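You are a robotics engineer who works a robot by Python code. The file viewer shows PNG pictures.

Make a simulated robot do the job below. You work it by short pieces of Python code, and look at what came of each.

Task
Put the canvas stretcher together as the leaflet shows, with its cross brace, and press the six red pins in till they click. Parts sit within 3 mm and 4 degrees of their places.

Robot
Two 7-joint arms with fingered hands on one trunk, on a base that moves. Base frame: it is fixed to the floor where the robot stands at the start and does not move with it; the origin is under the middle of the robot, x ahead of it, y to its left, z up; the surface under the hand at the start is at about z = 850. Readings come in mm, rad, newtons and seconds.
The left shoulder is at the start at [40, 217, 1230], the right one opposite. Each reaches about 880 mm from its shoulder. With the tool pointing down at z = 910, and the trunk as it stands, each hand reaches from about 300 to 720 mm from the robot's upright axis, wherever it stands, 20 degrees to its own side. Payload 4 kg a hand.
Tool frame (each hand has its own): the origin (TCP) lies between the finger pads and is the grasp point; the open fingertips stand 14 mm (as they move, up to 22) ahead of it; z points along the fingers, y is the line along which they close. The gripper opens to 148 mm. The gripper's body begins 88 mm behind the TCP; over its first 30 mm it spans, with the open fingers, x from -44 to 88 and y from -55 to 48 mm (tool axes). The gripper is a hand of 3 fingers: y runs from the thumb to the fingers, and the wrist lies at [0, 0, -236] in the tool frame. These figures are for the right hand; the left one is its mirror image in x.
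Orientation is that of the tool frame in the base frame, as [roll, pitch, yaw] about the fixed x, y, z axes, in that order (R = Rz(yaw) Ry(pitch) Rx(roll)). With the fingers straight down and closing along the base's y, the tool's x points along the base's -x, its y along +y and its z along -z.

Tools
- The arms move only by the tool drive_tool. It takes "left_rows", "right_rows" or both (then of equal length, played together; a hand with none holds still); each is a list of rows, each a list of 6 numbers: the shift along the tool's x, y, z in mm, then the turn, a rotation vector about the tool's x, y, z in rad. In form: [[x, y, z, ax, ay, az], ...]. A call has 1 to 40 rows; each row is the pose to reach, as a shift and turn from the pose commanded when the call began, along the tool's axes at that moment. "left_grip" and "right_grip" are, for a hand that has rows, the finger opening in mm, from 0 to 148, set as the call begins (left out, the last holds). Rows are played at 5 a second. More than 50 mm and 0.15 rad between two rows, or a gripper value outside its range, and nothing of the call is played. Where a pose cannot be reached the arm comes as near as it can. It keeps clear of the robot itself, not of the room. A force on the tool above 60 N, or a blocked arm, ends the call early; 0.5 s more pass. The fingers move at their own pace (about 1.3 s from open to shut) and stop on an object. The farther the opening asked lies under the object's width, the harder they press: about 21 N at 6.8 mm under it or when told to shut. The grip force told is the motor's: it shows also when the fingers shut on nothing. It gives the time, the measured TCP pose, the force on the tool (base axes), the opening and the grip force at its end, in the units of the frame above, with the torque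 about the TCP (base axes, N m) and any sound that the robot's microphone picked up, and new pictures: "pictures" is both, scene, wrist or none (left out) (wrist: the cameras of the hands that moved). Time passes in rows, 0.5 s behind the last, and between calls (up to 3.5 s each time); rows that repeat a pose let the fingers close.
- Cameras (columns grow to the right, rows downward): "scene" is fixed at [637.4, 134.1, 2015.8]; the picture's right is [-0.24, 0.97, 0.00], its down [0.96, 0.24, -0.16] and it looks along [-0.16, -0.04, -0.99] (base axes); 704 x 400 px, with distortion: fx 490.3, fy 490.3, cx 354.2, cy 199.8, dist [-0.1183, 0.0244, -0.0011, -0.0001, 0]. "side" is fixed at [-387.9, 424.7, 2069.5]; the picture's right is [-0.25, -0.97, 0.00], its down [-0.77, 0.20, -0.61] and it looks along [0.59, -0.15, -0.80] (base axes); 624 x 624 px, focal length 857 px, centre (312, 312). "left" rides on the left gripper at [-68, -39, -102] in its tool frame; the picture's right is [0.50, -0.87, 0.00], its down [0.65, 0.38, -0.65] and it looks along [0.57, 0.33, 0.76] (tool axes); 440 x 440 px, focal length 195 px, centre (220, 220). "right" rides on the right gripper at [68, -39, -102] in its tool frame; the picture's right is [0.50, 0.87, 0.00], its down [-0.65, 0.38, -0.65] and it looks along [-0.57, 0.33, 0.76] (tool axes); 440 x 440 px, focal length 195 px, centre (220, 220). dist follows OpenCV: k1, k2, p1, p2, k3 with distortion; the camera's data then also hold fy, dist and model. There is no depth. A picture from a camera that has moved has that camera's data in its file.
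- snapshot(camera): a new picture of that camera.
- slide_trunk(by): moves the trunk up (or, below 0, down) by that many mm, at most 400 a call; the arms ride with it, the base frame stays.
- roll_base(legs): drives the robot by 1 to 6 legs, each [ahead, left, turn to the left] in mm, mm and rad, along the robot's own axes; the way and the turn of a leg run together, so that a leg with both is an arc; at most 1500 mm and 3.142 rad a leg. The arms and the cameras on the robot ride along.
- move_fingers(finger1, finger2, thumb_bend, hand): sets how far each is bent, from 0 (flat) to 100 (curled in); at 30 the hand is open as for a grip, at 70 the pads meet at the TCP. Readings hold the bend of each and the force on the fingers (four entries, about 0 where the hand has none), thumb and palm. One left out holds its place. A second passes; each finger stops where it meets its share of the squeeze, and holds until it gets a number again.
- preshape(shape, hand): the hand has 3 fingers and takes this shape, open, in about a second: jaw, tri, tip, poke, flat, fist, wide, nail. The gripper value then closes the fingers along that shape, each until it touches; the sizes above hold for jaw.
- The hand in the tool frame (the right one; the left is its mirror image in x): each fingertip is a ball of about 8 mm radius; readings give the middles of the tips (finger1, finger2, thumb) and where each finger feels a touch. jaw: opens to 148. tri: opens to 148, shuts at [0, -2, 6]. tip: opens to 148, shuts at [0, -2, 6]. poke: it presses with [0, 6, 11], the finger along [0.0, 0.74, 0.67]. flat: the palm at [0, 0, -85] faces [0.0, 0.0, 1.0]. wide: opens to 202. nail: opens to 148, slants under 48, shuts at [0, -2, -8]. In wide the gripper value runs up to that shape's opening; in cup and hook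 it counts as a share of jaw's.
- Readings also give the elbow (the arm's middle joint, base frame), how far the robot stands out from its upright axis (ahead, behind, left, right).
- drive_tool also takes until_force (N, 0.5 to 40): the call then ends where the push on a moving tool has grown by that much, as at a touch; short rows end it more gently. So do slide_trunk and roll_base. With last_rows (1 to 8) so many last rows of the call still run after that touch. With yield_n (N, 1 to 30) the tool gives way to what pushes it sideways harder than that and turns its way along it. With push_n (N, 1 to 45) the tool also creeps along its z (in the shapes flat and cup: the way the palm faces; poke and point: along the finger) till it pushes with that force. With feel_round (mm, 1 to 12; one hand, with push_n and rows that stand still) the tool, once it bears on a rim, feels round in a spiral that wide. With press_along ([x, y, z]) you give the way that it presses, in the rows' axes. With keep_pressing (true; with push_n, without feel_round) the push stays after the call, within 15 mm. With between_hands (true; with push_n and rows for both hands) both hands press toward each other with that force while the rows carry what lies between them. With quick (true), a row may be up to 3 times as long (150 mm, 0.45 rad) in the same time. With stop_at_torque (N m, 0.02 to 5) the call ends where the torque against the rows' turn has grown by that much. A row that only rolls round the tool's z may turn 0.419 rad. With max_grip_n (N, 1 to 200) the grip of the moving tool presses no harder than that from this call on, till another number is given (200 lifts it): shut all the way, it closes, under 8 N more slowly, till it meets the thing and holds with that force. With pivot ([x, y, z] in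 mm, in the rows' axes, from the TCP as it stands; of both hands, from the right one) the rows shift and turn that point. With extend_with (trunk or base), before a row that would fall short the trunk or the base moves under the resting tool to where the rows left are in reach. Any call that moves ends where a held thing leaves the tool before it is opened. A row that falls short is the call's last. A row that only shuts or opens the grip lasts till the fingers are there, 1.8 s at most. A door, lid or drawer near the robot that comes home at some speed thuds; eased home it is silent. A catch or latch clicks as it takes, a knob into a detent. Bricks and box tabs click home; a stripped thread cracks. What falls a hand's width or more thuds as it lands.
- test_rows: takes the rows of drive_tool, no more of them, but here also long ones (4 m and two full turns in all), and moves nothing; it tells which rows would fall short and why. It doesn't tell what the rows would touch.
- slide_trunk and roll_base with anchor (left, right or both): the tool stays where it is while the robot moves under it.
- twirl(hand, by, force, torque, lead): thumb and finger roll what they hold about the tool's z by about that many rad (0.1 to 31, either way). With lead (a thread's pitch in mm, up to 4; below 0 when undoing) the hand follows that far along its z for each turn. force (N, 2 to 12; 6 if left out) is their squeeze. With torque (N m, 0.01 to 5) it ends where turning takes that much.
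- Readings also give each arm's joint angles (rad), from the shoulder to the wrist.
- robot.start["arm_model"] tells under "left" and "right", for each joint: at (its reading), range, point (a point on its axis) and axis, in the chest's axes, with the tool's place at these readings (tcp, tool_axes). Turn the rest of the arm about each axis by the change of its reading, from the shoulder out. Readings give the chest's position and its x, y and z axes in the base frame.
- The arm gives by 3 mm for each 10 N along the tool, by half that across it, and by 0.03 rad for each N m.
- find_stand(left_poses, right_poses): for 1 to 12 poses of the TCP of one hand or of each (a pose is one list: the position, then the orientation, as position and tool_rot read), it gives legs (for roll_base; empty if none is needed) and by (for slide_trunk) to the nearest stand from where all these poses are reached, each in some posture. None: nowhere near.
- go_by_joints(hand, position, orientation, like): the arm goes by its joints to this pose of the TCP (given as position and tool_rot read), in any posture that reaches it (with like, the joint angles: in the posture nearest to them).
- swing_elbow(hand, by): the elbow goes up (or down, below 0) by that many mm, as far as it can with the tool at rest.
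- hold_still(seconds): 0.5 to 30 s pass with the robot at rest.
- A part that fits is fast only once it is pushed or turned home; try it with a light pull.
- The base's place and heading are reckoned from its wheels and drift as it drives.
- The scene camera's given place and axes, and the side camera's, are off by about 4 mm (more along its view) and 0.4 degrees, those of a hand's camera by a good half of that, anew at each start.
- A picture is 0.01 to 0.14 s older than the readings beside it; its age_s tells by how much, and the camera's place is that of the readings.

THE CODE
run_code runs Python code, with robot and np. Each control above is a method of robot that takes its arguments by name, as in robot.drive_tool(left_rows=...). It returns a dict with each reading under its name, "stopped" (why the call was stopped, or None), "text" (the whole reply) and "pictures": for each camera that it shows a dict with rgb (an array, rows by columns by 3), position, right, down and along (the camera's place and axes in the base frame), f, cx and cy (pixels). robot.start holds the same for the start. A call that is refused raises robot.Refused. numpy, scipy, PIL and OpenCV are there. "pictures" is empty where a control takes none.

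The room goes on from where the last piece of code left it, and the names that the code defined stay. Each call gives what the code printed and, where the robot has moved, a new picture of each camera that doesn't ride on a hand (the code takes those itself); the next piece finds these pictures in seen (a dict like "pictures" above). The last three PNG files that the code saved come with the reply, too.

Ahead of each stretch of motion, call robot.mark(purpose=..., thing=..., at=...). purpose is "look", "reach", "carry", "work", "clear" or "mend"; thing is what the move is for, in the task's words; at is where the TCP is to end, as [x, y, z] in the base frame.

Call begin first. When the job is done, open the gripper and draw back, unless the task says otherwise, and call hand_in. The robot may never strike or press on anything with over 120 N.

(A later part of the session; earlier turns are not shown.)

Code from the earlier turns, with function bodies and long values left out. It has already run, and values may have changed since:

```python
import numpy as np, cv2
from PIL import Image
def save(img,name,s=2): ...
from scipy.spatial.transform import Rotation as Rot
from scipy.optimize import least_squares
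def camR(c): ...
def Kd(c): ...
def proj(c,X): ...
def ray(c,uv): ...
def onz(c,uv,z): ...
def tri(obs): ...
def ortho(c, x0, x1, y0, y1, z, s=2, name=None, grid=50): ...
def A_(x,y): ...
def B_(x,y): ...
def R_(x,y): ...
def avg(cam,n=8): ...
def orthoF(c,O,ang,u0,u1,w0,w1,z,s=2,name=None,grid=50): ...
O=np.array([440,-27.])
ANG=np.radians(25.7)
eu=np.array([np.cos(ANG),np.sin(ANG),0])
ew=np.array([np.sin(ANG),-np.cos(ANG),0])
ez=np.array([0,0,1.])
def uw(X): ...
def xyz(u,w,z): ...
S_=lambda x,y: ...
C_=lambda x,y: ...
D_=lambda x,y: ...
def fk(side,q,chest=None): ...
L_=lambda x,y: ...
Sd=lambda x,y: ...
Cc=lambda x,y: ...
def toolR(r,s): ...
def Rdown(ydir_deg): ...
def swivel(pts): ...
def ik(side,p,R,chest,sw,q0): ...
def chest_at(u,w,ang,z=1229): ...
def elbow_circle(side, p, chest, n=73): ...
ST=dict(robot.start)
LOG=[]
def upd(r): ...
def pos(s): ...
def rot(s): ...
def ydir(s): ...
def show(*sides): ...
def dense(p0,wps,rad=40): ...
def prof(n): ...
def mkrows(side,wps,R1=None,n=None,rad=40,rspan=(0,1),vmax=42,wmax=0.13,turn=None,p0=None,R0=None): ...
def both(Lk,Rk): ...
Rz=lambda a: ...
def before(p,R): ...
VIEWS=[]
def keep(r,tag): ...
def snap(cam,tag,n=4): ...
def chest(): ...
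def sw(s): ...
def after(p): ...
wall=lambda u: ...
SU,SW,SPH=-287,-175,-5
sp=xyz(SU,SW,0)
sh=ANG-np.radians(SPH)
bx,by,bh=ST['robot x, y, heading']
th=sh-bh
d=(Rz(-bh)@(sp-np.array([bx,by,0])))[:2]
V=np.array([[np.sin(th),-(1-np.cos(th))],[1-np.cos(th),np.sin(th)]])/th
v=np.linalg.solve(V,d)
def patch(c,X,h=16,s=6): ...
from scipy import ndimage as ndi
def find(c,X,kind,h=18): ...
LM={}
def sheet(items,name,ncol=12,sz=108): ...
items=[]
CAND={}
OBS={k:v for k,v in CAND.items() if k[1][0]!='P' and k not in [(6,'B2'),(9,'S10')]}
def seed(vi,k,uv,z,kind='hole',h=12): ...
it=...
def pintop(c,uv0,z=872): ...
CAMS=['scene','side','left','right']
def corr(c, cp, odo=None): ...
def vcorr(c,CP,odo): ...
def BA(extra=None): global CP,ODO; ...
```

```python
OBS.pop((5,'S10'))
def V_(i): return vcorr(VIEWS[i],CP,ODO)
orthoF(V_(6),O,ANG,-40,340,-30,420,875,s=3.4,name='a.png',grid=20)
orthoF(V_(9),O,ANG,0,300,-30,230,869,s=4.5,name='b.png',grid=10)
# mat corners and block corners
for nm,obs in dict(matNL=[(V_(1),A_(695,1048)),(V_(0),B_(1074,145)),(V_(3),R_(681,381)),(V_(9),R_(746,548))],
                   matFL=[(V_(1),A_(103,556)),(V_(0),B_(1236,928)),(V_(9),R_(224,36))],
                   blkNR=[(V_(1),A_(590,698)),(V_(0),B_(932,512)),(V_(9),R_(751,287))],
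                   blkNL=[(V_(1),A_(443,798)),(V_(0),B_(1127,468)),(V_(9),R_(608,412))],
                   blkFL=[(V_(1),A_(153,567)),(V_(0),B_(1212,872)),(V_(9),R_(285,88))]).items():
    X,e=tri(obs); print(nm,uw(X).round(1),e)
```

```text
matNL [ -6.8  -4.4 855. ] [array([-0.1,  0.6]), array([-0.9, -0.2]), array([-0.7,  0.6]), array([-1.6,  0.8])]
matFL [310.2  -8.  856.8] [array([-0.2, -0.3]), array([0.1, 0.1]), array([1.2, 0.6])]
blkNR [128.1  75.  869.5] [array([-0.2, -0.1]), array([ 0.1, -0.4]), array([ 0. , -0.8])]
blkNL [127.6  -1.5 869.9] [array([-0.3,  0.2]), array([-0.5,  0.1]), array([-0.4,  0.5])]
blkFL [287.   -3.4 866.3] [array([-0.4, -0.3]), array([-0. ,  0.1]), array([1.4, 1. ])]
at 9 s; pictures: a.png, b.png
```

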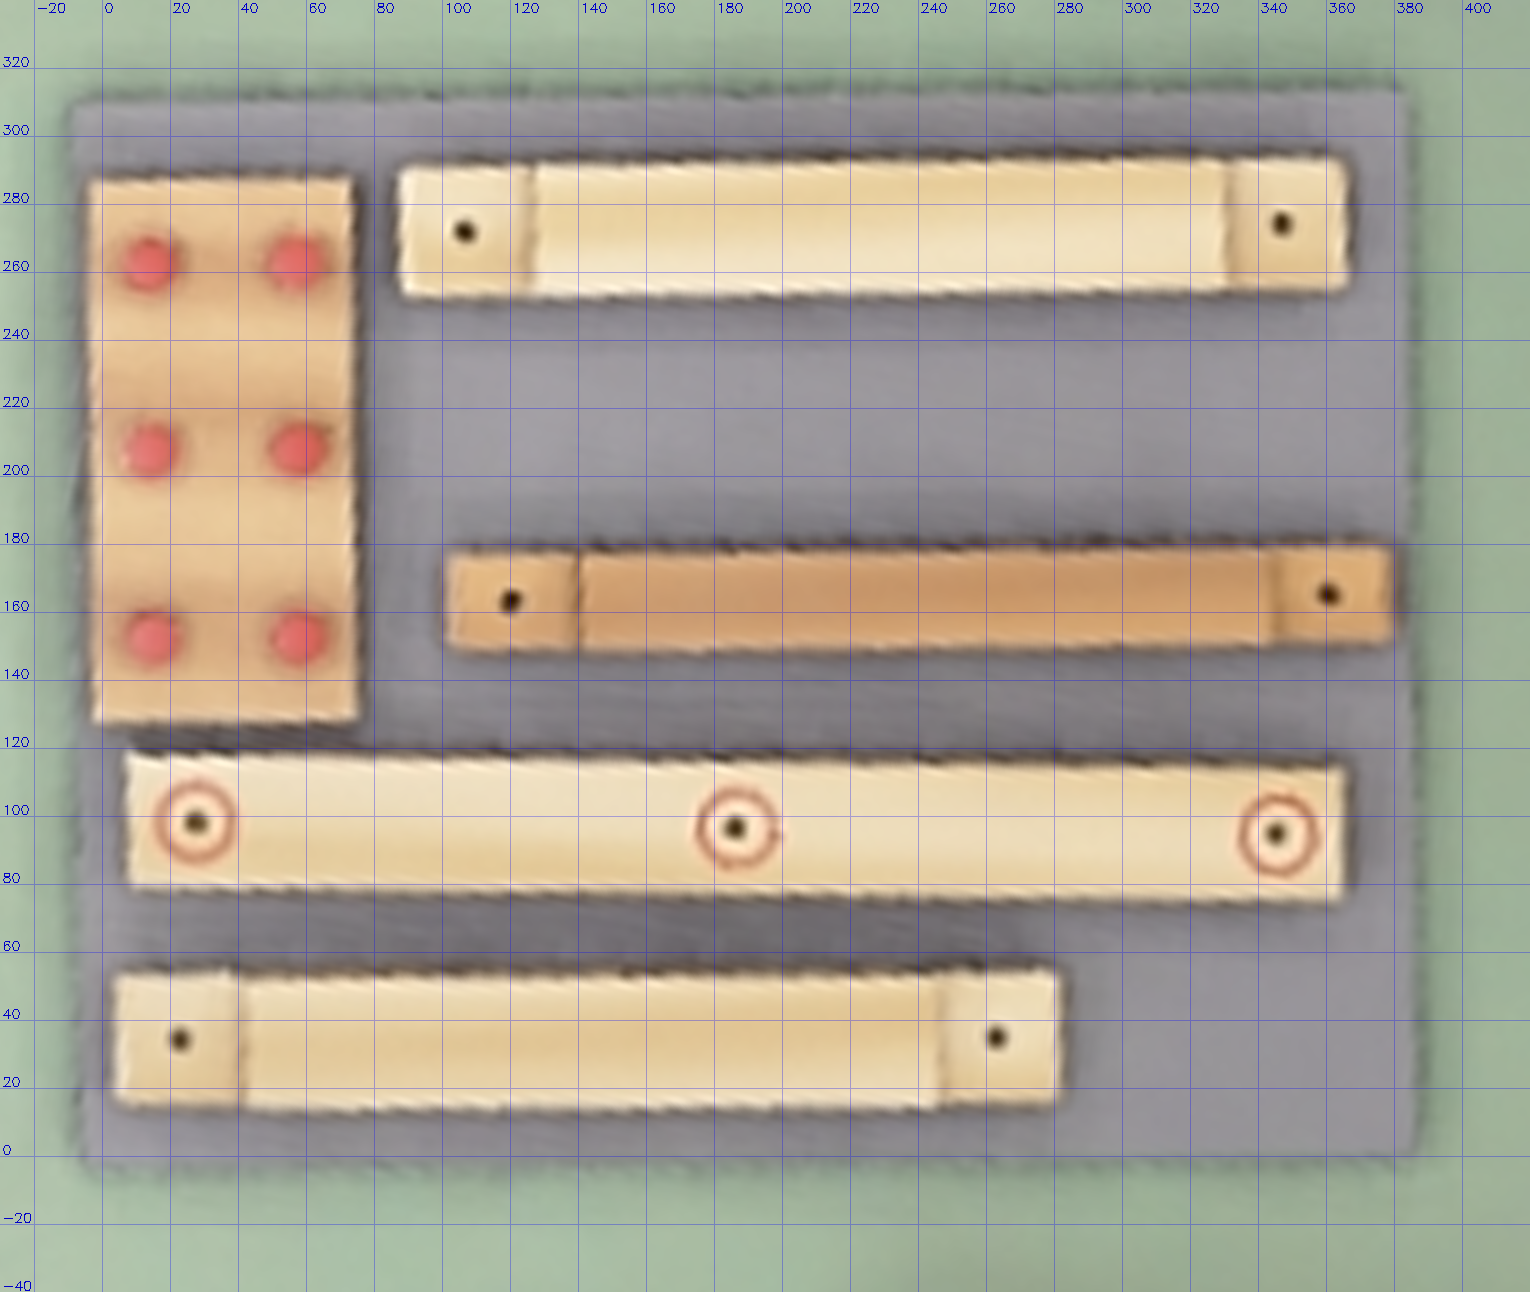

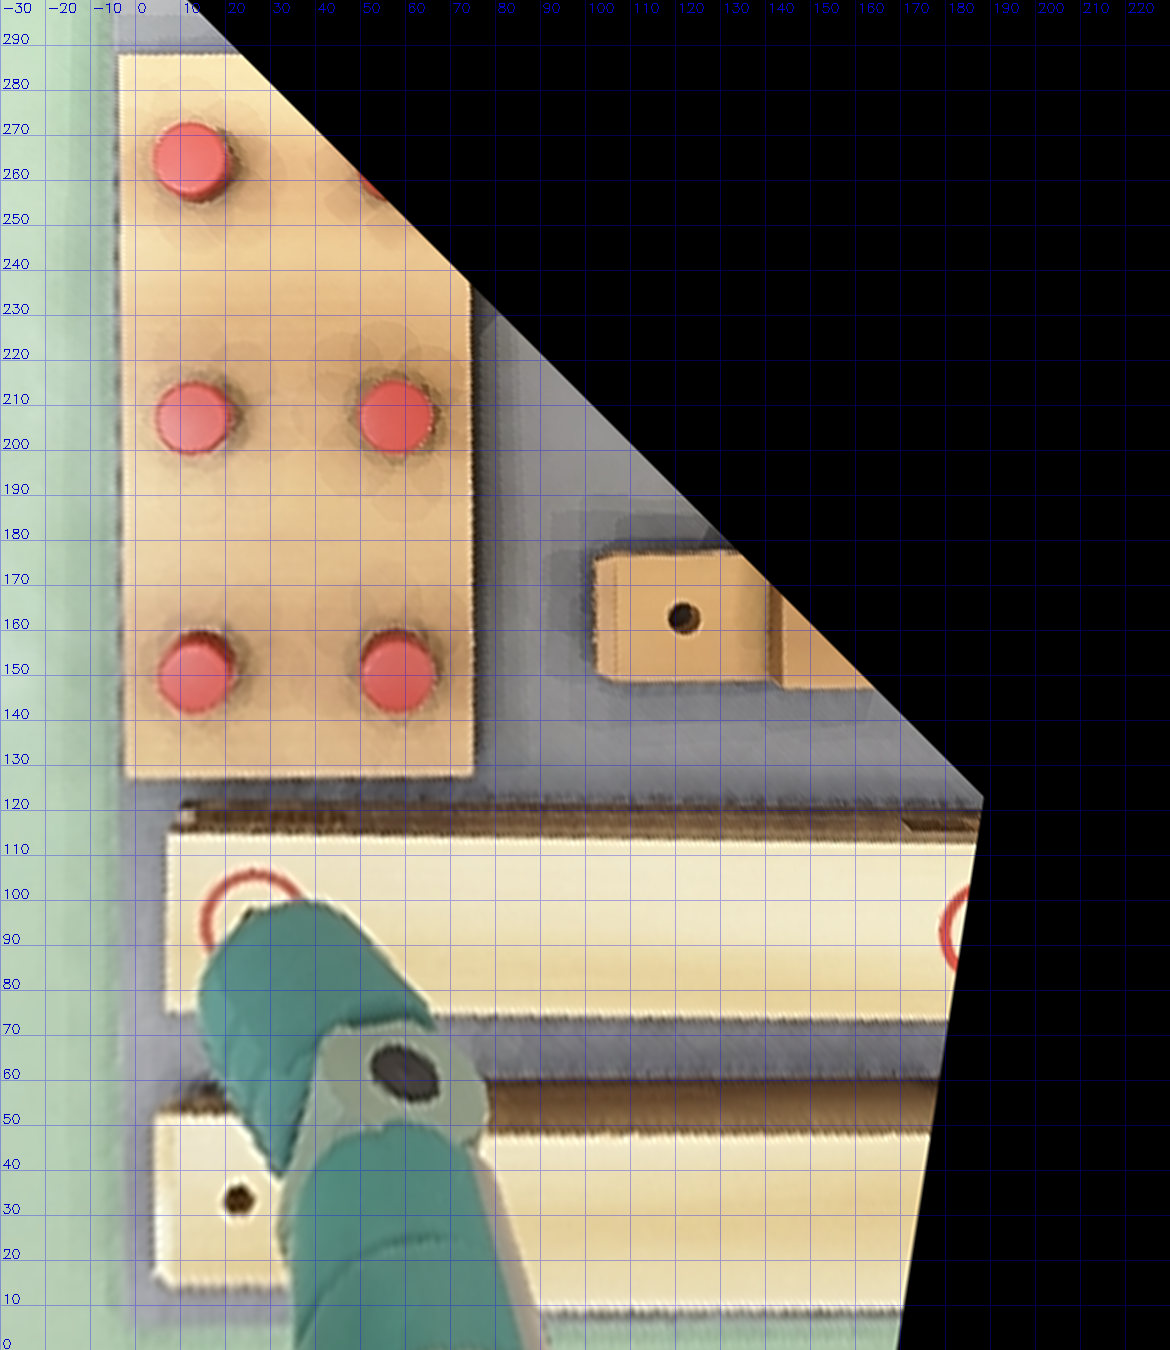

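```python
def drive(l=None,r=None,**kw):
    a={}
    if l is not None: a['left_rows']=np.asarray(l).tolist()
    if r is not None: a['right_rows']=np.asarray(r).tolist()
    return upd(robot.drive_tool(**a,**kw))
def test(l=None,r=None):
    a={}
    if l is not None: a['left_rows']=np.asarray(l).tolist()
    if r is not None: a['right_rows']=np.asarray(r).tolist()
    t=robot.test_rows(**a)['text']; print(t.split('\n')[0] if t.startswith('every') else t); return t.startswith('every')
def line(side,d,n):
    return np.array([np.r_[rot(side).T@np.array(d,float)*(i+1)/n,0,0,0] for i in range(n)])
def still(n): return np.zeros((n,6))
def grasp_pose(h0,h1,width,z,yhint,off=0):
    a,b=np.array(h0,float),np.array(h1,float); d=b-a; d[2]=0; d/=np.linalg.norm(d); y=np.cross(ez,d)
    if y@Rdown(yhint)[:,1]<0: y=-y
    R=np.c_[np.cross(y,-ez),y,-ez]; p=(a+b)/2+off*d+y*(width+16)/6; p[2]=z; return p,R
def elb():
    e=uw(ST['right_elbow']); return round(wall(e[0])-68-e[1])
ZG=873.3; ZT=866.3
pR,RR=grasp_pose(LM['S20'],LM['S21'],39,ZG,180); pL,RL=grasp_pose(LM['B0'],LM['B2'],39,ZT,180)
print(uw(pR),uw(pL))
l,r=both(dict(wps=[pL+[0,0,85],pL+[0,0,32]],R1=RL,rspan=(0,.85)),dict(wps=[pR+[0,0,85],pR+[0,0,32]],R1=RR,rspan=(0,.85)))
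if test(l,r):
    robot.mark(purpose='reach',thing='far side bar and the stray rail',at=pR.round().tolist())
    drive(l,r,left_grip=78,right_grip=76); show(); print('elbow clear',elb(),sw('right'))
    for k in ('left','right'): snap(k,'m3')
    save(VIEWS[-2]['rgb'],'left.png',2.5); save(VIEWS[-1]['rgb'],'right.png',2.5)
```

```text
[263.99 228.52 873.3 ] [  30.54 -455.67  866.3 ]
every row is in reach
t 12.3 stopped None
left uwz [  30.7 -456.1  894.8] ydir 177.7 tilt(u,w) deg [-0.14 -0.12] F [0.5 0.2 0. ] T [-0.02 -0.03  0.01] gap 77.7 gf 0.0
   q [1.189, 0.995, -1.487, 2.337, -2.484, 1.873, 0.599] elbow [ -91. -710. 1149.] tips [[-39.6, 23.8, 6.3], [41.0, 22.7, 5.5], [-0.1, -47.8, 6.0]] ff [0.1, 0.1, 0.0, 0.1, 0.1, 0.0]
right uwz [266.  227.4 903.3] ydir 180.4 tilt(u,w) deg [-0.09  0.17] F [0.2 0.2 0.4] T [0.01 0.04 0.  ] gap 75.7 gf 0.0
   q [1.054, 1.028, -1.037, 1.407, -2.48, 1.958, -0.243] elbow [  -4.  310. 1138.] tips [[39.3, 22.0, 5.9], [-39.2, 22.8, 5.5], [-0.3, -45.8, 6.6]] ff [0.1, 0.0, 0.1, 0.0, 0.0, 0.1]
   chest [-282.4 -178.8 1231.1] base [101.7, 9.6, 0.549] out [588.0, 276.0, 571.0, 589.0]
elbow clear 129 -12.288892060170607
at 12 s; pictures: scene, side, left.png, right.png
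```

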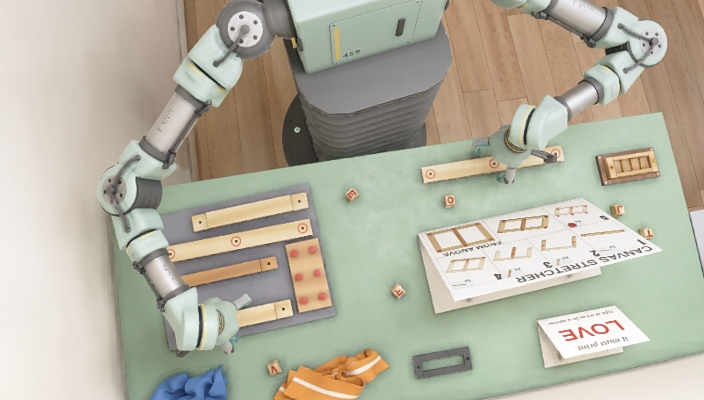

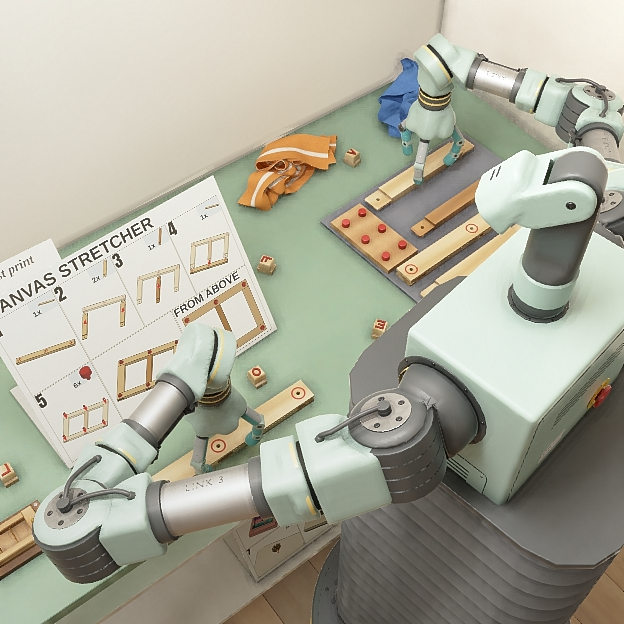

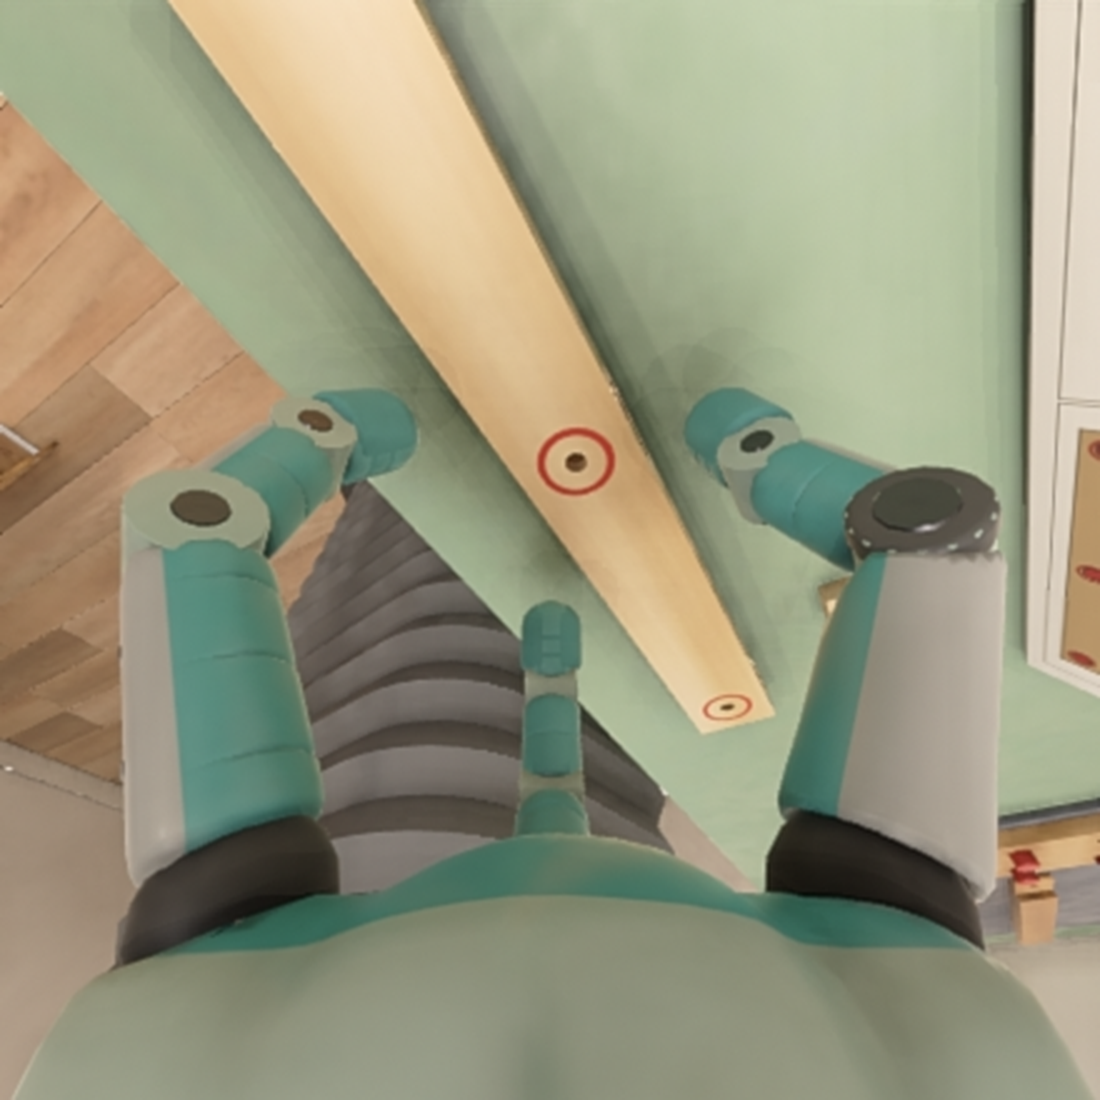

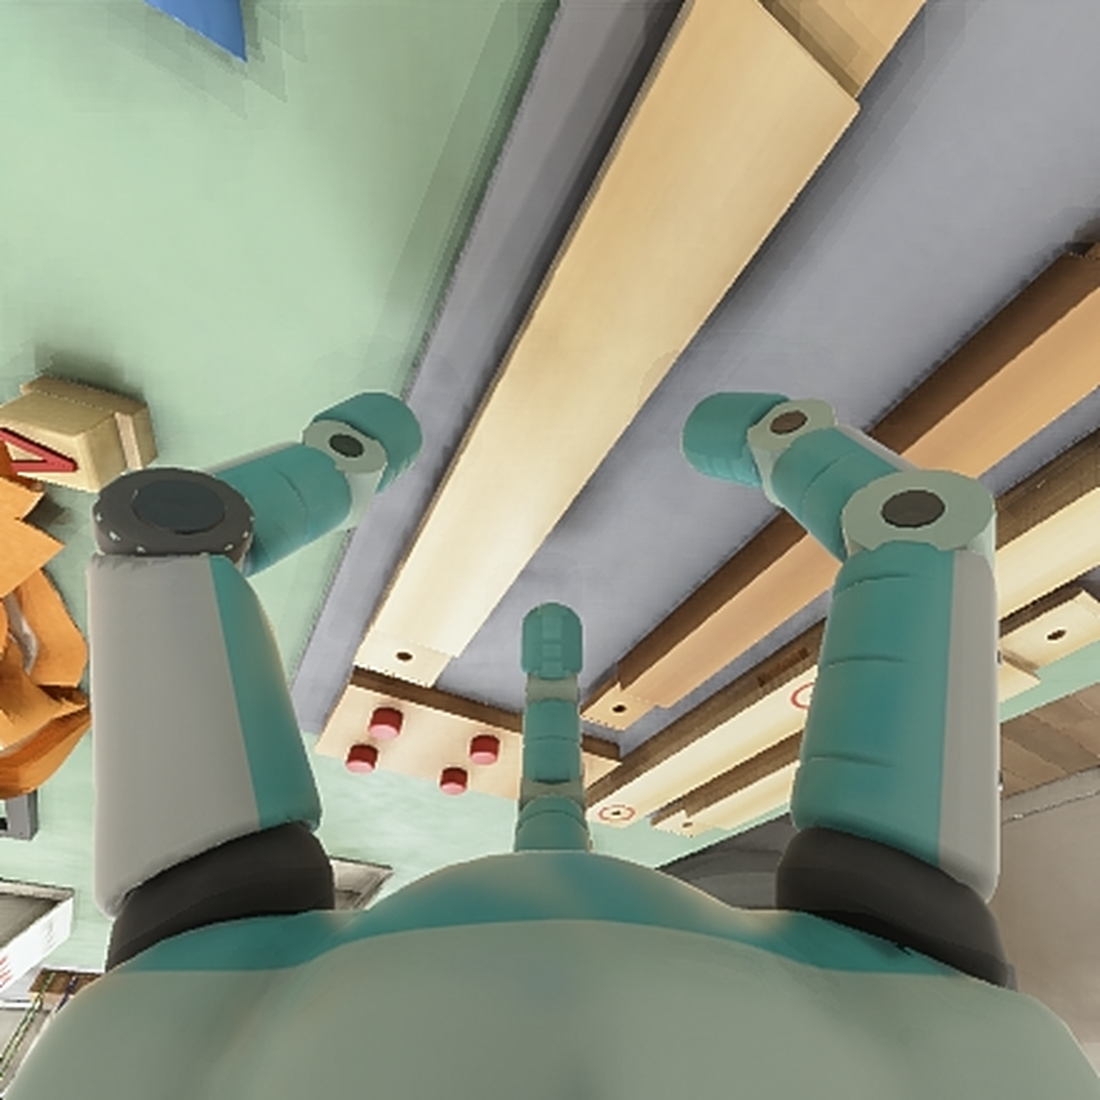

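```python
for i in (2,3,4,5,8,9,12,13):
    c=VIEWS[i]; print(i,c['cam'],c['R'].T@(c['position']-c['tcp']),np.round(c['R'].T@c['along'],4))
def addobs(vi,keys,h=10):
    c=V_(vi); it=[]
    for k in keys:
        if k[0]=='P':
            f=pintop(c,proj(c,LM[k])[0],LM[k][2])
        else: f=find(c,LM[k],'hole',h)
        if f: OBS[(vi,k)]=f[0]; it.append(('%d %s'%(vi,k),f[1])); print(vi,k,(f[0]-proj(c,LM[k])[0]).round(1))
    return it
it=addobs(12,['B0','B1'])+addobs(13,['S20','K0','A0','S10','S11','P5','P4','P3','P2'])
sheet(it,'a.png'); BA()
```

```text
2 left [ -69.2   -38.95 -102.4 ] [0.57 0.33 0.76]
3 right [  68.88  -37.8  -101.64] [-0.57  0.33  0.76]
4 left [ -70.6   -39.9  -101.83] [0.57 0.33 0.76]
5 right [  67.27  -38.98 -100.22] [-0.57  0.33  0.76]
8 left [ -68.62  -39.02 -100.63] [0.57 0.33 0.76]
9 right [  65.85  -39.83 -103.17] [-0.57  0.33  0.76]
12 left [ -67.27  -41.65 -101.17] [0.57 0.33 0.76]
13 right [  68.33  -40.16 -101.26] [-0.57  0.33  0.76]
12 B0 [ 2.2 -0.4]
12 B1 [4. 1.]
13 S20 [ 0.2 -1.1]
13 K0 [ 0.2 -1.2]
13 A0 [ 0.2 -1. ]
13 S10 [ 0.3 -1.3]
13 S11 [ 0.2 -1.6]
13 P5 [0.6 0.9]
13 P4 [ 0.1 -0.6]
13 P3 [-5.4 -0.5]
13 P2 [ 0.6 -0.8]
2 left {'B0': (-0.0, 0.3), 'B1': (0.0, 0.3)}
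3 right {'A0': (-0.3, -0.1), 'A1': (-0.0, -0.1), 'B0': (-0.2, 0.5), 'S10': (-0.1, 0.1), 'S11': (0.1, -0.1), 'K0': (-0.0, -0.3), 'S20': (-0.0, -0.3)}
4 left {'B1': (0.8, 0.4), 'B2': (-0.1, 0.1), 'B0': (0.1, -0.2)}
6 scene {'A0': (0.0, 0.1), 'A1': (-0.2, 0.1), 'A2': (0.0, 0.0), 'B0': (0.1, 0.1), 'B1': (0.0, 0.1), 'S10': (0.2, 0.0), 'S11': (-0.0, 0.1), 'K0': (-0.1, 0.0), 'K1': (0.0, -0.0), 'S20': (-0.1, -0.0), 'S21': (-0.0, -0.0), 'P0': (0.0, -0.4), 'P1': (0.0, -0.2), 'P2': (0.4, -0.5), 'P3': (0.1, -0.1), 'P4': (0.2, 0.2), 'P5': (0.1, -0.4)}
7 side {'A0': (-0.0, 0.2), 'A1': (0.1, -0.0), 'B0': (-0.0, -0.1), 'S10': (0.0, 0.3), 'S11': (0.1, -0.1), 'K0': (0.0, 0.1), 'K1': (-0.0, -0.0), 'S20': (-0.0, 0.0), 'S21': (-0.0, -0.0), 'A2': (0.0, 0.0), 'P0': (-0.2, -0.2), 'P1': (0.1, -0.0), 'P2': (-0.2, -0.0), 'P3': (-0.3, -0.1), 'P4': (-0.4, -0.2), 'P5': (-0.0, 0.1)}
8 left {'B1': (0.1, -0.2), 'B2': (0.3, -0.2), 'B0': (-0.1, -0.3)}
5 right {'A1': (-0.1, 0.3), 'P1': (-0.1, 0.6), 'P0': (0.1, 0.8)}
9 right {'K0': (-0.1, -0.1), 'S10': (0.3, -0.5), 'B0': (0.8, -0.1), 'P0': (0.3, -0.6), 'P1': (0.0, -0.3), 'P2': (0.6, -0.4), 'P3': (-0.3, -0.2), 'P4': (0.8, 0.0)}
10 scene {'B2': (-0.1, -0.1)}
11 side {'B1': (-0.0, -0.1)}
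1 side {'B2': (0.1, 0.0)}
12 left {'B0': (-0.4, 0.2), 'B1': (-0.4, -0.2)}
13 right {'S20': (-0.1, 0.1), 'K0': (-0.1, 0.2), 'A0': (-0.1, 0.0), 'S10': (-0.2, 0.4), 'S11': (-0.1, 0.1), 'P5': (-0.2, -1.1), 'P4': (-0.1, 0.1), 'P3': (5.1, -0.0), 'P2': (-0.4, 0.3)}
A0 [ 98.5  28.7 873.7] [0.4 0.4 1.7]
A1 [ 97.1 188.3 873.6] [0.5 0.5 1.7]
A2 [ 95.6 347.2 873.6] [0.7 0.6 1.7]
B0 [  32.  -296.3  867.2] [0.4 0.4 1.7]
B1 [  38.9 -455.   867.2] [0.5 0.5 1.7]
B2 [  45.3 -613.7  867.2] [0.6 0.6 1.7]
K0 [163.1 122.8 867.7] [0.4 0.4 1.7]
K1 [165.6 364.8 867.7] [0.7 0.6 1.7]
P0 [152.6  15.5 878.1] [0.6 0.5 1.7]
P1 [152.8  58.8 878.1] [0.5 0.5 1.7]
P2 [207.6  15.  878.1] [0.5 0.5 1.7]
P3 [208.3  58.  878.1] [0.5 0.5 1.7]
P4 [262.8  14.3 878.1] [0.4 0.5 1.7]
P5 [262.4  57.2 878.1] [0.7 0.6 1.7]
S10 [ 33.1  24.3 867.7] [0.4 0.4 1.7]
S11 [ 34.3 266.8 867.7] [0.5 0.4 1.7]
S20 [272.6 108.8 867.7] [0.5 0.4 1.7]
S21 [275.4 350.8 867.7] [0.7 0.6 1.7]
scene [ 4.32 -2.6   0.98] [ 0.18  0.13 -0.19] [2.52 3.64 1.97]
side [-0.11  1.14 -4.74] [-0.04  0.09 -0.15] [2.63 2.67 2.21]
left [-3.92 -0.33 -0.37] [-0.17  0.57  0.38] [0.77 1.25 1.33]
right [ 1.5  -1.56 -0.95] [ 0.3  -0.11 -0.16] [0.6  1.23 1.3 ]
odo [ 0.05 -1.45] -0.13547618799798558
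at 12 s; pictures: a.png
```

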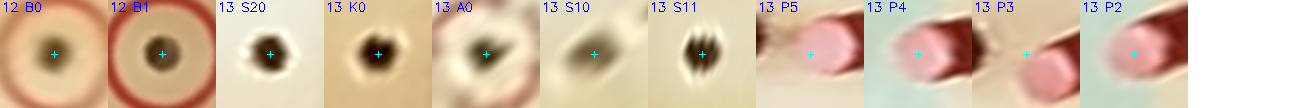

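```python
for i in range(3):
    r=robot.snapshot(camera='right'); print(r['pictures']['right']['position'],r['pictures']['right']['along'].tolist(),[k for k in r if k!='pictures'])
print(r['text'])
for L in [robot.start]+LOG:
    ch=(np.array(L['chest position']),np.array(L['chest axes']).T); b=L['robot x, y, heading']
    print(L['clock'],'chest-base',(Rz(-b[2])@(ch[0]-np.r_[b[:2],0])).round(1), np.degrees(Rot.from_matrix(Rz(-b[2])@ch[1]).as_rotvec()).round(2),end=' ')
    for s in ('left','right'):
        ch2=(np.r_[b[:2],0]+Rz(b[2])@np.array([2.5,2.5,1229.5]),Rz(b[2]))
        t,R,_=fk(s,L[s+'_joint angles'],ch2); print(s,(Rz(-b[2])@(np.array(L[s+'_position'])-t)).round(1),np.degrees(Rot.from_matrix(toolR(L,s)@R.T).as_rotvec()).round(2),end=' ')
    print()
```

```text
[ 844.4 -159.9 1004.7] [-0.5441, 0.3617, -0.757] ['stopped', 'text', 'taken']
[ 844.4 -159.9 1004.7] [-0.5441, 0.3617, -0.757] ['stopped', 'text', 'taken']
[ 844.4 -159.9 1004.7] [-0.5441, 0.3617, -0.757] ['stopped', 'text', 'taken']
taken
0.0 chest-base [   1.9    3.7 1228.8] [-0.03  0.27  0.11] left [ 4.5  3.  -7.8] [-0.15  0.43  0.14] right [ 5.8  2.  -4.3] [-0.08  0.64  0.12] 
4.8 chest-base [   1.9    4.5 1227.4] [-0.05  0.18  0.11] left [ 1.6  2.2 -5.4] [-0.04  0.57  0.1 ] right [ 3.   2.  -4.2] [-0.16  0.47  0.2 ] 
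7.0 chest-base [   1.6    4.6 1229.1] [-0.05  0.18  0.11] left [ 1.9  2.2 -4.5] [-0.04  0.54  0.17] right [ 3.2  1.7 -3.4] [-0.15  0.41  0.12] 
9.0 chest-base [   5.6   -0.8 1228.6] [-0.05  0.13  0.04] left [ 7.3 -1.5 -3.4] [-0.3   0.33 -0.09] right [ 6.8 -2.  -4.3] [-0.22  0.29  0.17] 
12.3 chest-base [   6.5   -1.5 1231.1] [0.03 0.22 0.07] left [ 6.2 -2.7 -3.6] [-0.27  0.48  0.08] right [ 7.8 -2.  -4.5] [-0.41  0.39 -0.08]
at 12 s; pictures: none, as the robot has not moved
```

```python
MOUNT={}
for s in ('left','right'):
    vs=[c for c in VIEWS if c['cam']==s]
    MOUNT[s]=(np.array([-68.3 if s=='left' else 68.3,-39.4,-101.7]),Rot.from_matrix([c['R'].T@camR(c).T for c in vs]).mean().as_matrix())
    print(s,np.mean([c['R'].T@(c['position']-c['tcp']) for c in vs],0),[np.degrees(Rot.from_matrix((c['R'].T@camR(c).T).T@MOUNT[s][1]).magnitude()).round(2) for c in vs])
def tcp_from_cam(c,s):
    R=Rot.from_matrix(camR(c).T@MOUNT[s][1].T).as_matrix(); return c['position']-R@MOUNT[s][0],R
def blend(a,b,g): 
    return a[0]+g*(b[0]-a[0]), Rot.from_rotvec(g*Rot.from_matrix(b[1]@a[1].T).as_rotvec()).as_matrix()@a[1]
for c in VIEWS:
    if c['cam'] in MOUNT: c['tool']=blend((c['tcp'],c['R']),tcp_from_cam(c,c['cam']),.5)
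def meas(s):
    c=robot.snapshot(camera=s)['pictures'][s]
    return blend((np.array(ST[s+'_position'],float),toolR(ST,s)),tcp_from_cam(c,s),.5)
EST={'left':blend(meas('left'),(pL+[0,0,32],RL),.3),'right':blend(meas('right'),(pR+[0,0,32],RR),.3)}
ACT=dict(EST)
def pos(s): return EST[s][0].copy()
def rot(s): return EST[s][1].copy()
def drive(l=None,r=None,gain=.3,**kw):
    a={}
    if l is not None: a['left_rows']=np.asarray(l).tolist()
    if r is not None: a['right_rows']=np.asarray(r).tolist()
    res=upd(robot.drive_tool(**a,**kw))
    for s,rows in (('left',l),('right',r)):
        if rows is None: continue
        p,R=EST[s]; x=np.asarray(rows)[-1]; pred=(p+R@x[:3],R@Rot.from_rotvec(x[3:]).as_matrix()); m=meas(s)
        F=np.array(ST[s+'_ft_force']); Ft=m[1].T@F; defl=m[1]@(Ft*np.array([.15,.15,.3])) if np.linalg.norm(F)>2.5 else np.zeros(3)
        mc=(m[0]-defl,m[1]); inn=mc[0]-pred[0]
        bad=res['stopped'] is not None or np.linalg.norm(inn)>3.5 or any(k in kw for k in('push_n','yield_n','feel_round'))
        EST[s]=mc if bad else blend(pred,mc,gain); ACT[s]=(EST[s][0]+defl,EST[s][1])
        print('  ',s,'meas-pred',(np.array([eu,ew,ez])@inn).round(1),np.degrees(Rot.from_matrix(m[1]@pred[1].T).as_rotvec()).round(2),'RESET' if bad else '')
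    extra=[x for x in res['text'].split('\n') if not x.startswith(('left_','right_','clock','trunk','robot x','stands','chest'))]
    if extra: print('  ',extra)
    return res
def snap(cam,tag,n=4):
    c=avg(cam,n); c.update(tag=tag,cam=cam)
    if cam in MOUNT: c['tool']=(ACT[cam][0].copy(),ACT[cam][1].copy()); c['tips']=np.array(ST[cam+'_fingertips'])
    VIEWS.append(c); return len(VIEWS)-1
def show(*sides):
    for s in sides or ('left','right'):
        R=ACT[s][1]; M=np.array([eu,ew,ez])
        print(s,'t',ST['clock'],'uwz',uw(ACT[s][0]).round(1),'ydir %.2f'%ydir(s),'tilt',np.degrees([R[:,2]@eu,R[:,2]@ew]).round(2),'F',(M@np.array(ST[s+'_ft_force'])).round(1),'T',(M@np.array(ST[s+'_ft_torque'])).round(2),'gap',ST[s+'_finger_gap'],'gf',ST[s+'_finger_force'])
        print('   q',ST[s+'_joint angles'],'elbow',uw(ST[s+'_elbow']).round(),('clear %d'%elb() if s=='right' else ''),'tips',ST[s+'_fingertips'],'ff',ST[s+'_finger forces'])
def rows_to(side,pts,R=None):
    p0,R0=EST[side]; rv=np.zeros(3) if R is None else Rot.from_matrix(R0.T@R).as_rotvec()
    return np.array([np.r_[R0.T@(np.array(p)-p0),rv*min(1,(i+1)/3)] for i,p in enumerate(pts)])
pR,RR=grasp_pose(LM['S20'],LM['S21'],39,ZG,180); pL,RL=grasp_pose(LM['B0'],LM['B2'],39,866,180)
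zs=list(np.linspace(pos('right')[2],875,7)[1:])+list(np.arange(874,864,-1.))
r=rows_to('right',[np.r_[pR[:2],z] for z in zs],RR)
zl=list(np.linspace(pos('left')[2],866,8)[1:]); zl+= [866]*(len(zs)-len(zl))
l=rows_to('left',[np.r_[pL[:2],z] for z in zl],RL)
res=drive(l,r,until_force=2.5); show(); print(res['stopped'])
```

```text
left [ -68.92  -39.88 -101.51] [np.float64(0.13), np.float64(0.06), np.float64(0.06), np.float64(0.07)]
right [  67.58  -39.19 -101.57] [np.float64(0.09), np.float64(0.11), np.float64(0.14), np.float64(0.13)]
   left meas-pred [-0.3 -0.4  0.7] [0.04 0.19 0.08] RESET
   right meas-pred [-0.8 -0.2  9.1] [-0.1   0.08 -0.18] RESET
   ["left joints allow a turn about the tool's z of: [4.189, -2.793]", "right joints allow a turn about the tool's z of: [3.491, -2.967]", "stopped in row 13 (right hand): the force on the tool changed by as much as was asked; the commanded pose now lies on the row's line, as far along as the tool got"]
left t 15.4 uwz [  29.2 -455.8  866.7] ydir 177.68 tilt [-0.16 -0.12] F [1.4 0.7 0.6] T [-0.    0.01 -0.01] gap 77.7 gf 0.0
   q [1.122, 0.986, -1.511, 2.309, -2.538, 1.82, 0.616] elbow [ -92. -705. 1134.]  tips [[-39.6, 23.8, 6.3], [41.0, 22.7, 5.5], [-0.1, -47.8, 6.0]] ff [0.0, 0.0, 0.0, 0.0, 0.1, 0.0]
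right t 15.4 uwz [264.  229.7 874.1] ydir 180.48 tilt [-0.11  0.05] F [ 0.8 -0.1  1.3] T [-0.04  0.   -0.04] gap 75.9 gf 0.1
   q [0.99, 1.014, -1.025, 1.381, -2.47, 1.881, -0.222] elbow [  -9.  310. 1128.] clear 129 tips [[40.4, 22.9, 5.9], [-39.6, 22.8, 5.8], [-0.3, -45.8, 6.6]] ff [0.6, 0.7, 0.0, 0.0, 0.0, 0.1]
stopped in row 13 (right hand): the force on the tool changed by as much as was asked; the commanded pose now lies on the row's line, as far along as the tool got
at 15 s; pictures: scene, side
```

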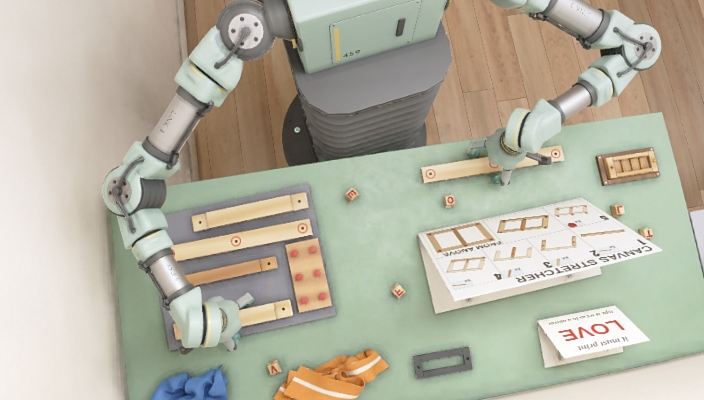

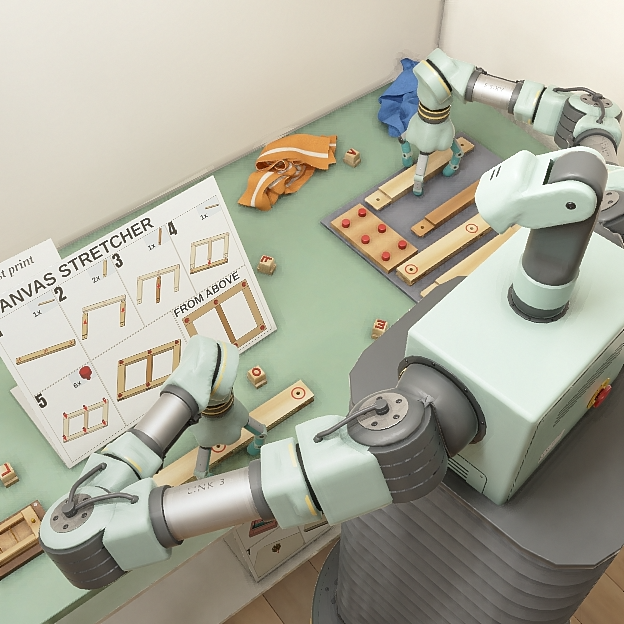

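```python
print(res['text'])
i=snap('left','g1'); j=snap('right','g1')
save(VIEWS[i]['rgb'][100:330,80:360],'left.png',4.5); save(VIEWS[j]['rgb'][100:330,80:360],'right.png',4.5)
save(avg('side',4)['rgb'][130:200,390:480],'a.png',13)
```

```text
clock: 15.4
left_position: [268.9, 396.0, 867.0]
left_tool_rot: [3.139, 0.002, -1.162]
left_ft_force: [1.5, 0.0, 0.6]
left_ft_torque: [0.0, -0.01, -0.01]
left_finger_gap: 77.7
left_finger_force: 0.0
left_shape: jaw
left_bend: [49.0, 49.0, 49.0]
left_finger forces: [0.0, 0.0, 0.0, 0.0, 0.1, 0.0]
left_fingertips: [[-39.6, 23.8, 6.3], [41.0, 22.7, 5.5], [-0.1, -47.8, 6.0]]
left_joint angles: [1.122, 0.986, -1.511, 2.309, -2.538, 1.82, 0.616]
left_elbow: [51.6, 568.9, 1133.7]
right_position: [777.6, -120.2, 873.7]
right_tool_rot: [3.139, -0.001, -1.116]
right_ft_force: [0.7, 0.5, 1.3]
right_ft_torque: [-0.04, -0.02, -0.04]
right_finger_gap: 75.9
right_finger_force: 0.1
right_shape: jaw
right_bend: [49.0, 49.0, 50.0]
right_finger forces: [0.6, 0.7, 0.0, 0.0, 0.0, 0.1]
right_fingertips: [[40.4, 22.9, 5.9], [-39.6, 22.8, 5.8], [-0.3, -45.8, 6.6]]
right_touch: [[42.2, 22.0, 15.2], [-40.7, 22.2, 15.0], -]
right_joint angles: [0.99, 1.014, -1.025, 1.381, -2.47, 1.881, -0.222]
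right_elbow: [566.4, -310.2, 1128.5]
left joints allow a turn about the tool's z of: [4.189, -2.793]
right joints allow a turn about the tool's z of: [3.491, -2.967]
trunk travel left (down, up): [-402.0, 104.0]
robot x, y, heading: [101.7, 9.6, 0.549]
stands out: [586.0, 276.0, 569.0, 586.0]
chest position: [108.1, 11.7, 1231.1]
chest axes: [[0.8524, 0.5229, -0.0039], [-0.5229, 0.8524, 0.0005], [0.0036, 0.0016, 1.0]]
stopped in row 13 (right hand): the force on the tool changed by as much as was asked; the commanded pose now lies on the row's line, as far along as the tool got
at 15 s; pictures: left.png, right.png, a.png
```

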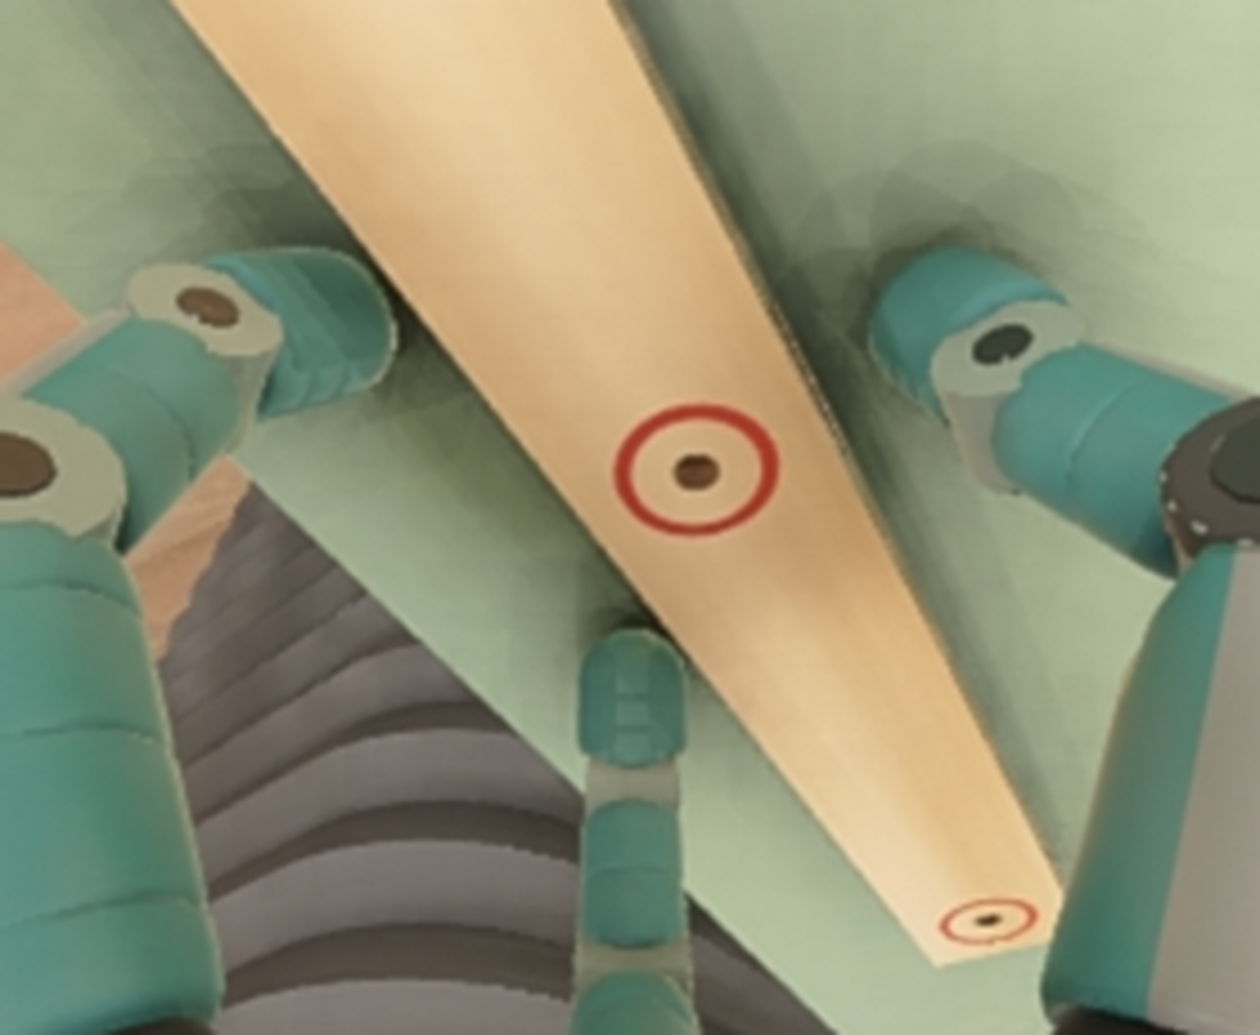

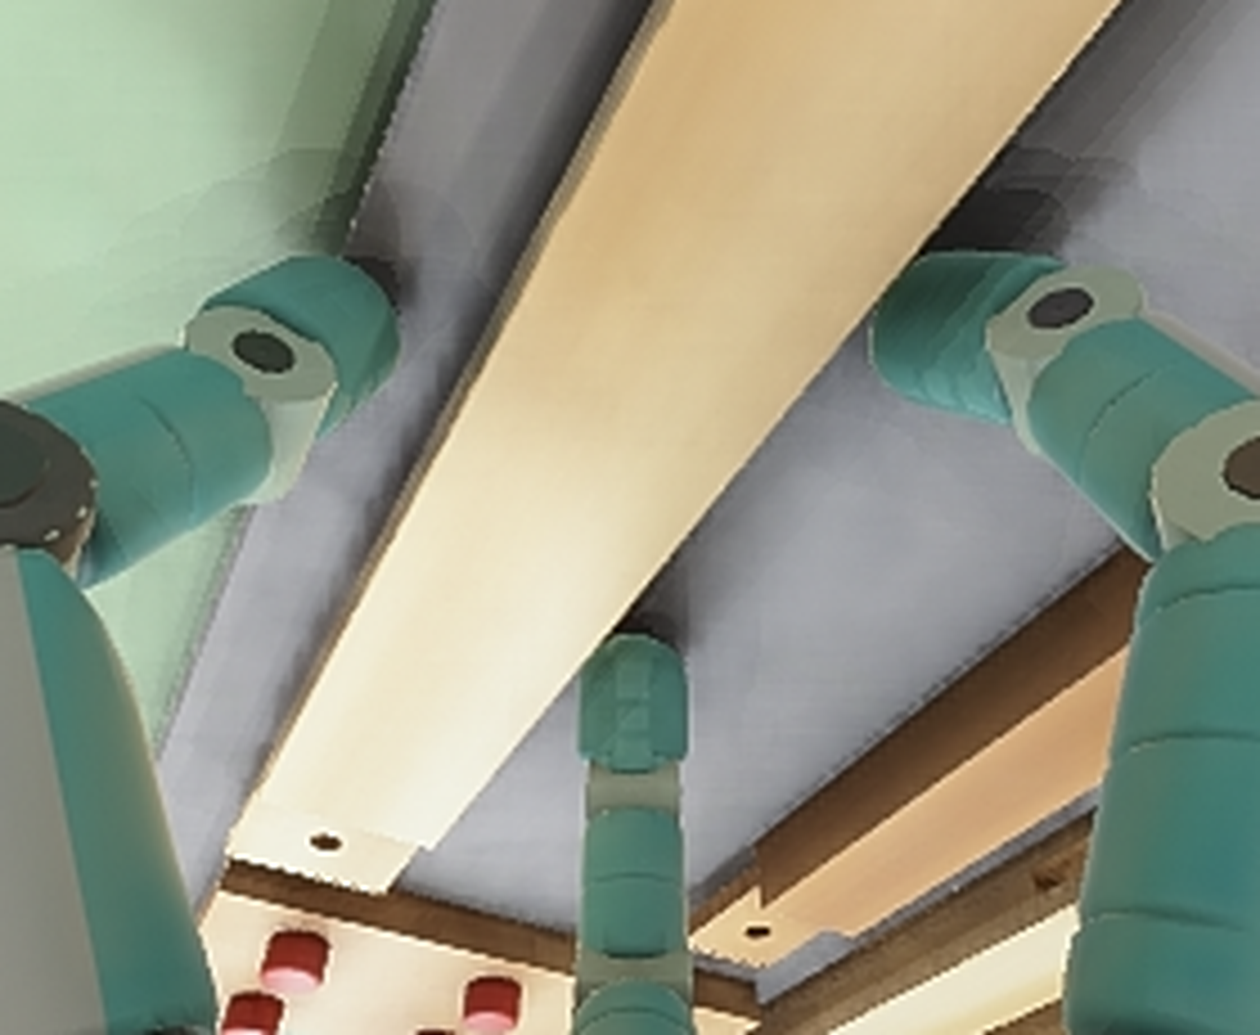

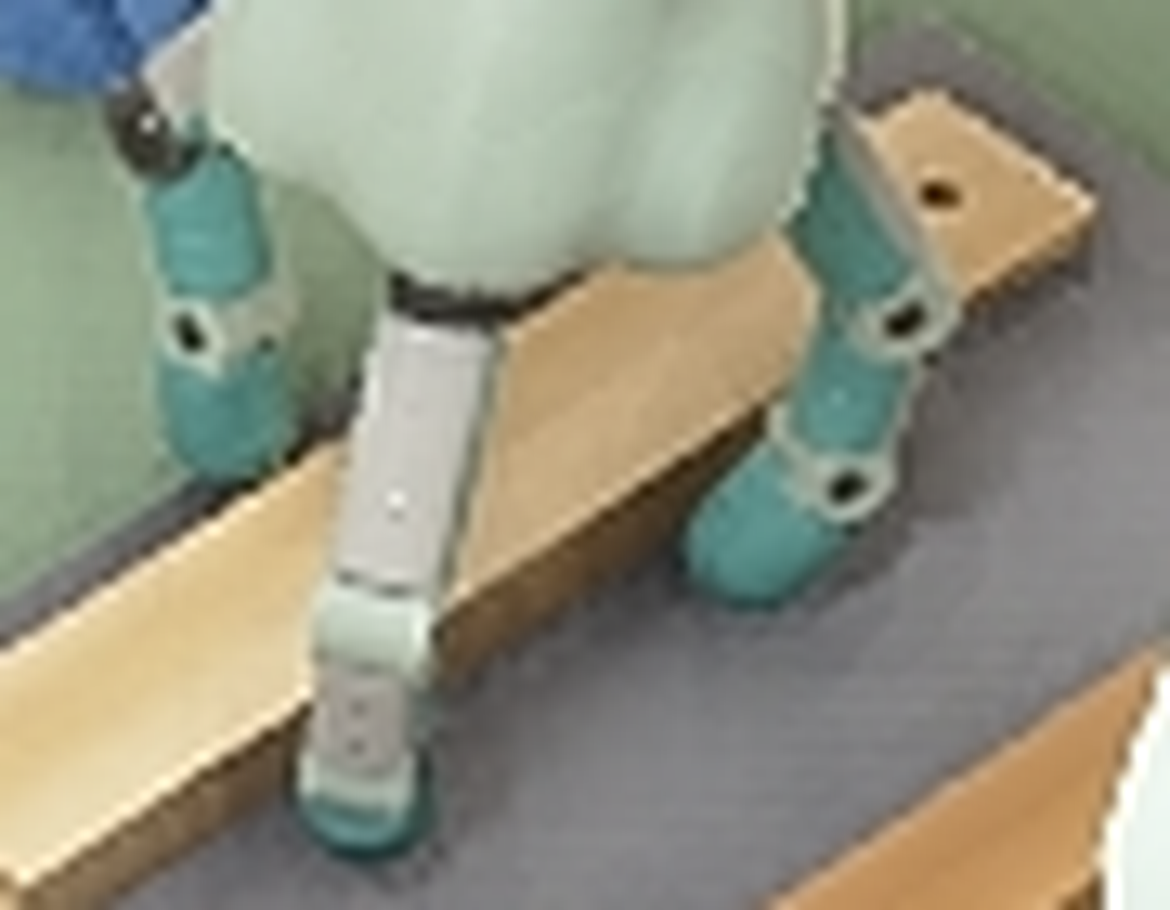

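```python
robot.mark(purpose='reach',thing='far side bar and the stray rail',at=(pos('right')+[0,0,1.3]).round().tolist())
res=drive(line('left',[0,0,1.3],2),line('right',[0,0,1.3],2),left_grip=0,right_grip=0); show()
print([x for x in res['text'].split('\n') if 'touch' in x])
```

```text
left meas-pred [-0.2  0.9 -0.5] [-0.06  0.04 -0.01] 
   right meas-pred [ 1.3 -0.4 -2. ] [-0.1  -0.08 -0.11] 
   ["left joints allow a turn about the tool's z of: [4.189, -2.793]", "right joints allow a turn about the tool's z of: [3.491, -2.967]"]
left t 17.3 uwz [  29.1 -455.5  867.9] ydir 177.67 tilt [-0.18 -0.11] F [-0.1 -0.3 -0.2] T [ 0.    0.   -0.01] gap 47.4 gf 0.0
   q [1.126, 0.986, -1.51, 2.311, -2.536, 1.822, 0.614] elbow [ -92. -705. 1134.]  tips [[-25.7, 15.1, 6.2], [20.8, 13.7, 7.3], [0.6, -38.0, 5.9]] ff [0.0, 1.5, 0.0, 0.0, 1.5, 0.1]
right t 17.3 uwz [264.4 229.6 874.9] ydir 180.44 tilt [-0.1   0.09] F [ 0.2 -0.9 -0.6] T [ 0.01 -0.02  0.  ] gap 44.5 gf 21.3
   q [0.991, 1.012, -1.025, 1.377, -2.47, 1.88, -0.223] elbow [  -9.  309. 1125.] clear 130 tips [[9.3, 13.9, -0.8], [-9.7, 13.8, 0.2], [0.7, -34.9, 5.6]] ff [10.7, 11.9, 0.1, 0.1, 22.8, 0.0]
['left_touch: [-, [20.6, 7.3, 6.8], [-0.3, -31.0, 5.8]]', 'right_touch: [[10.3, 8.8, 4.1], [-9.4, 9.0, 4.6], [0.1, -29.1, 4.8]]']
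at 17 s; pictures: scene, side
```

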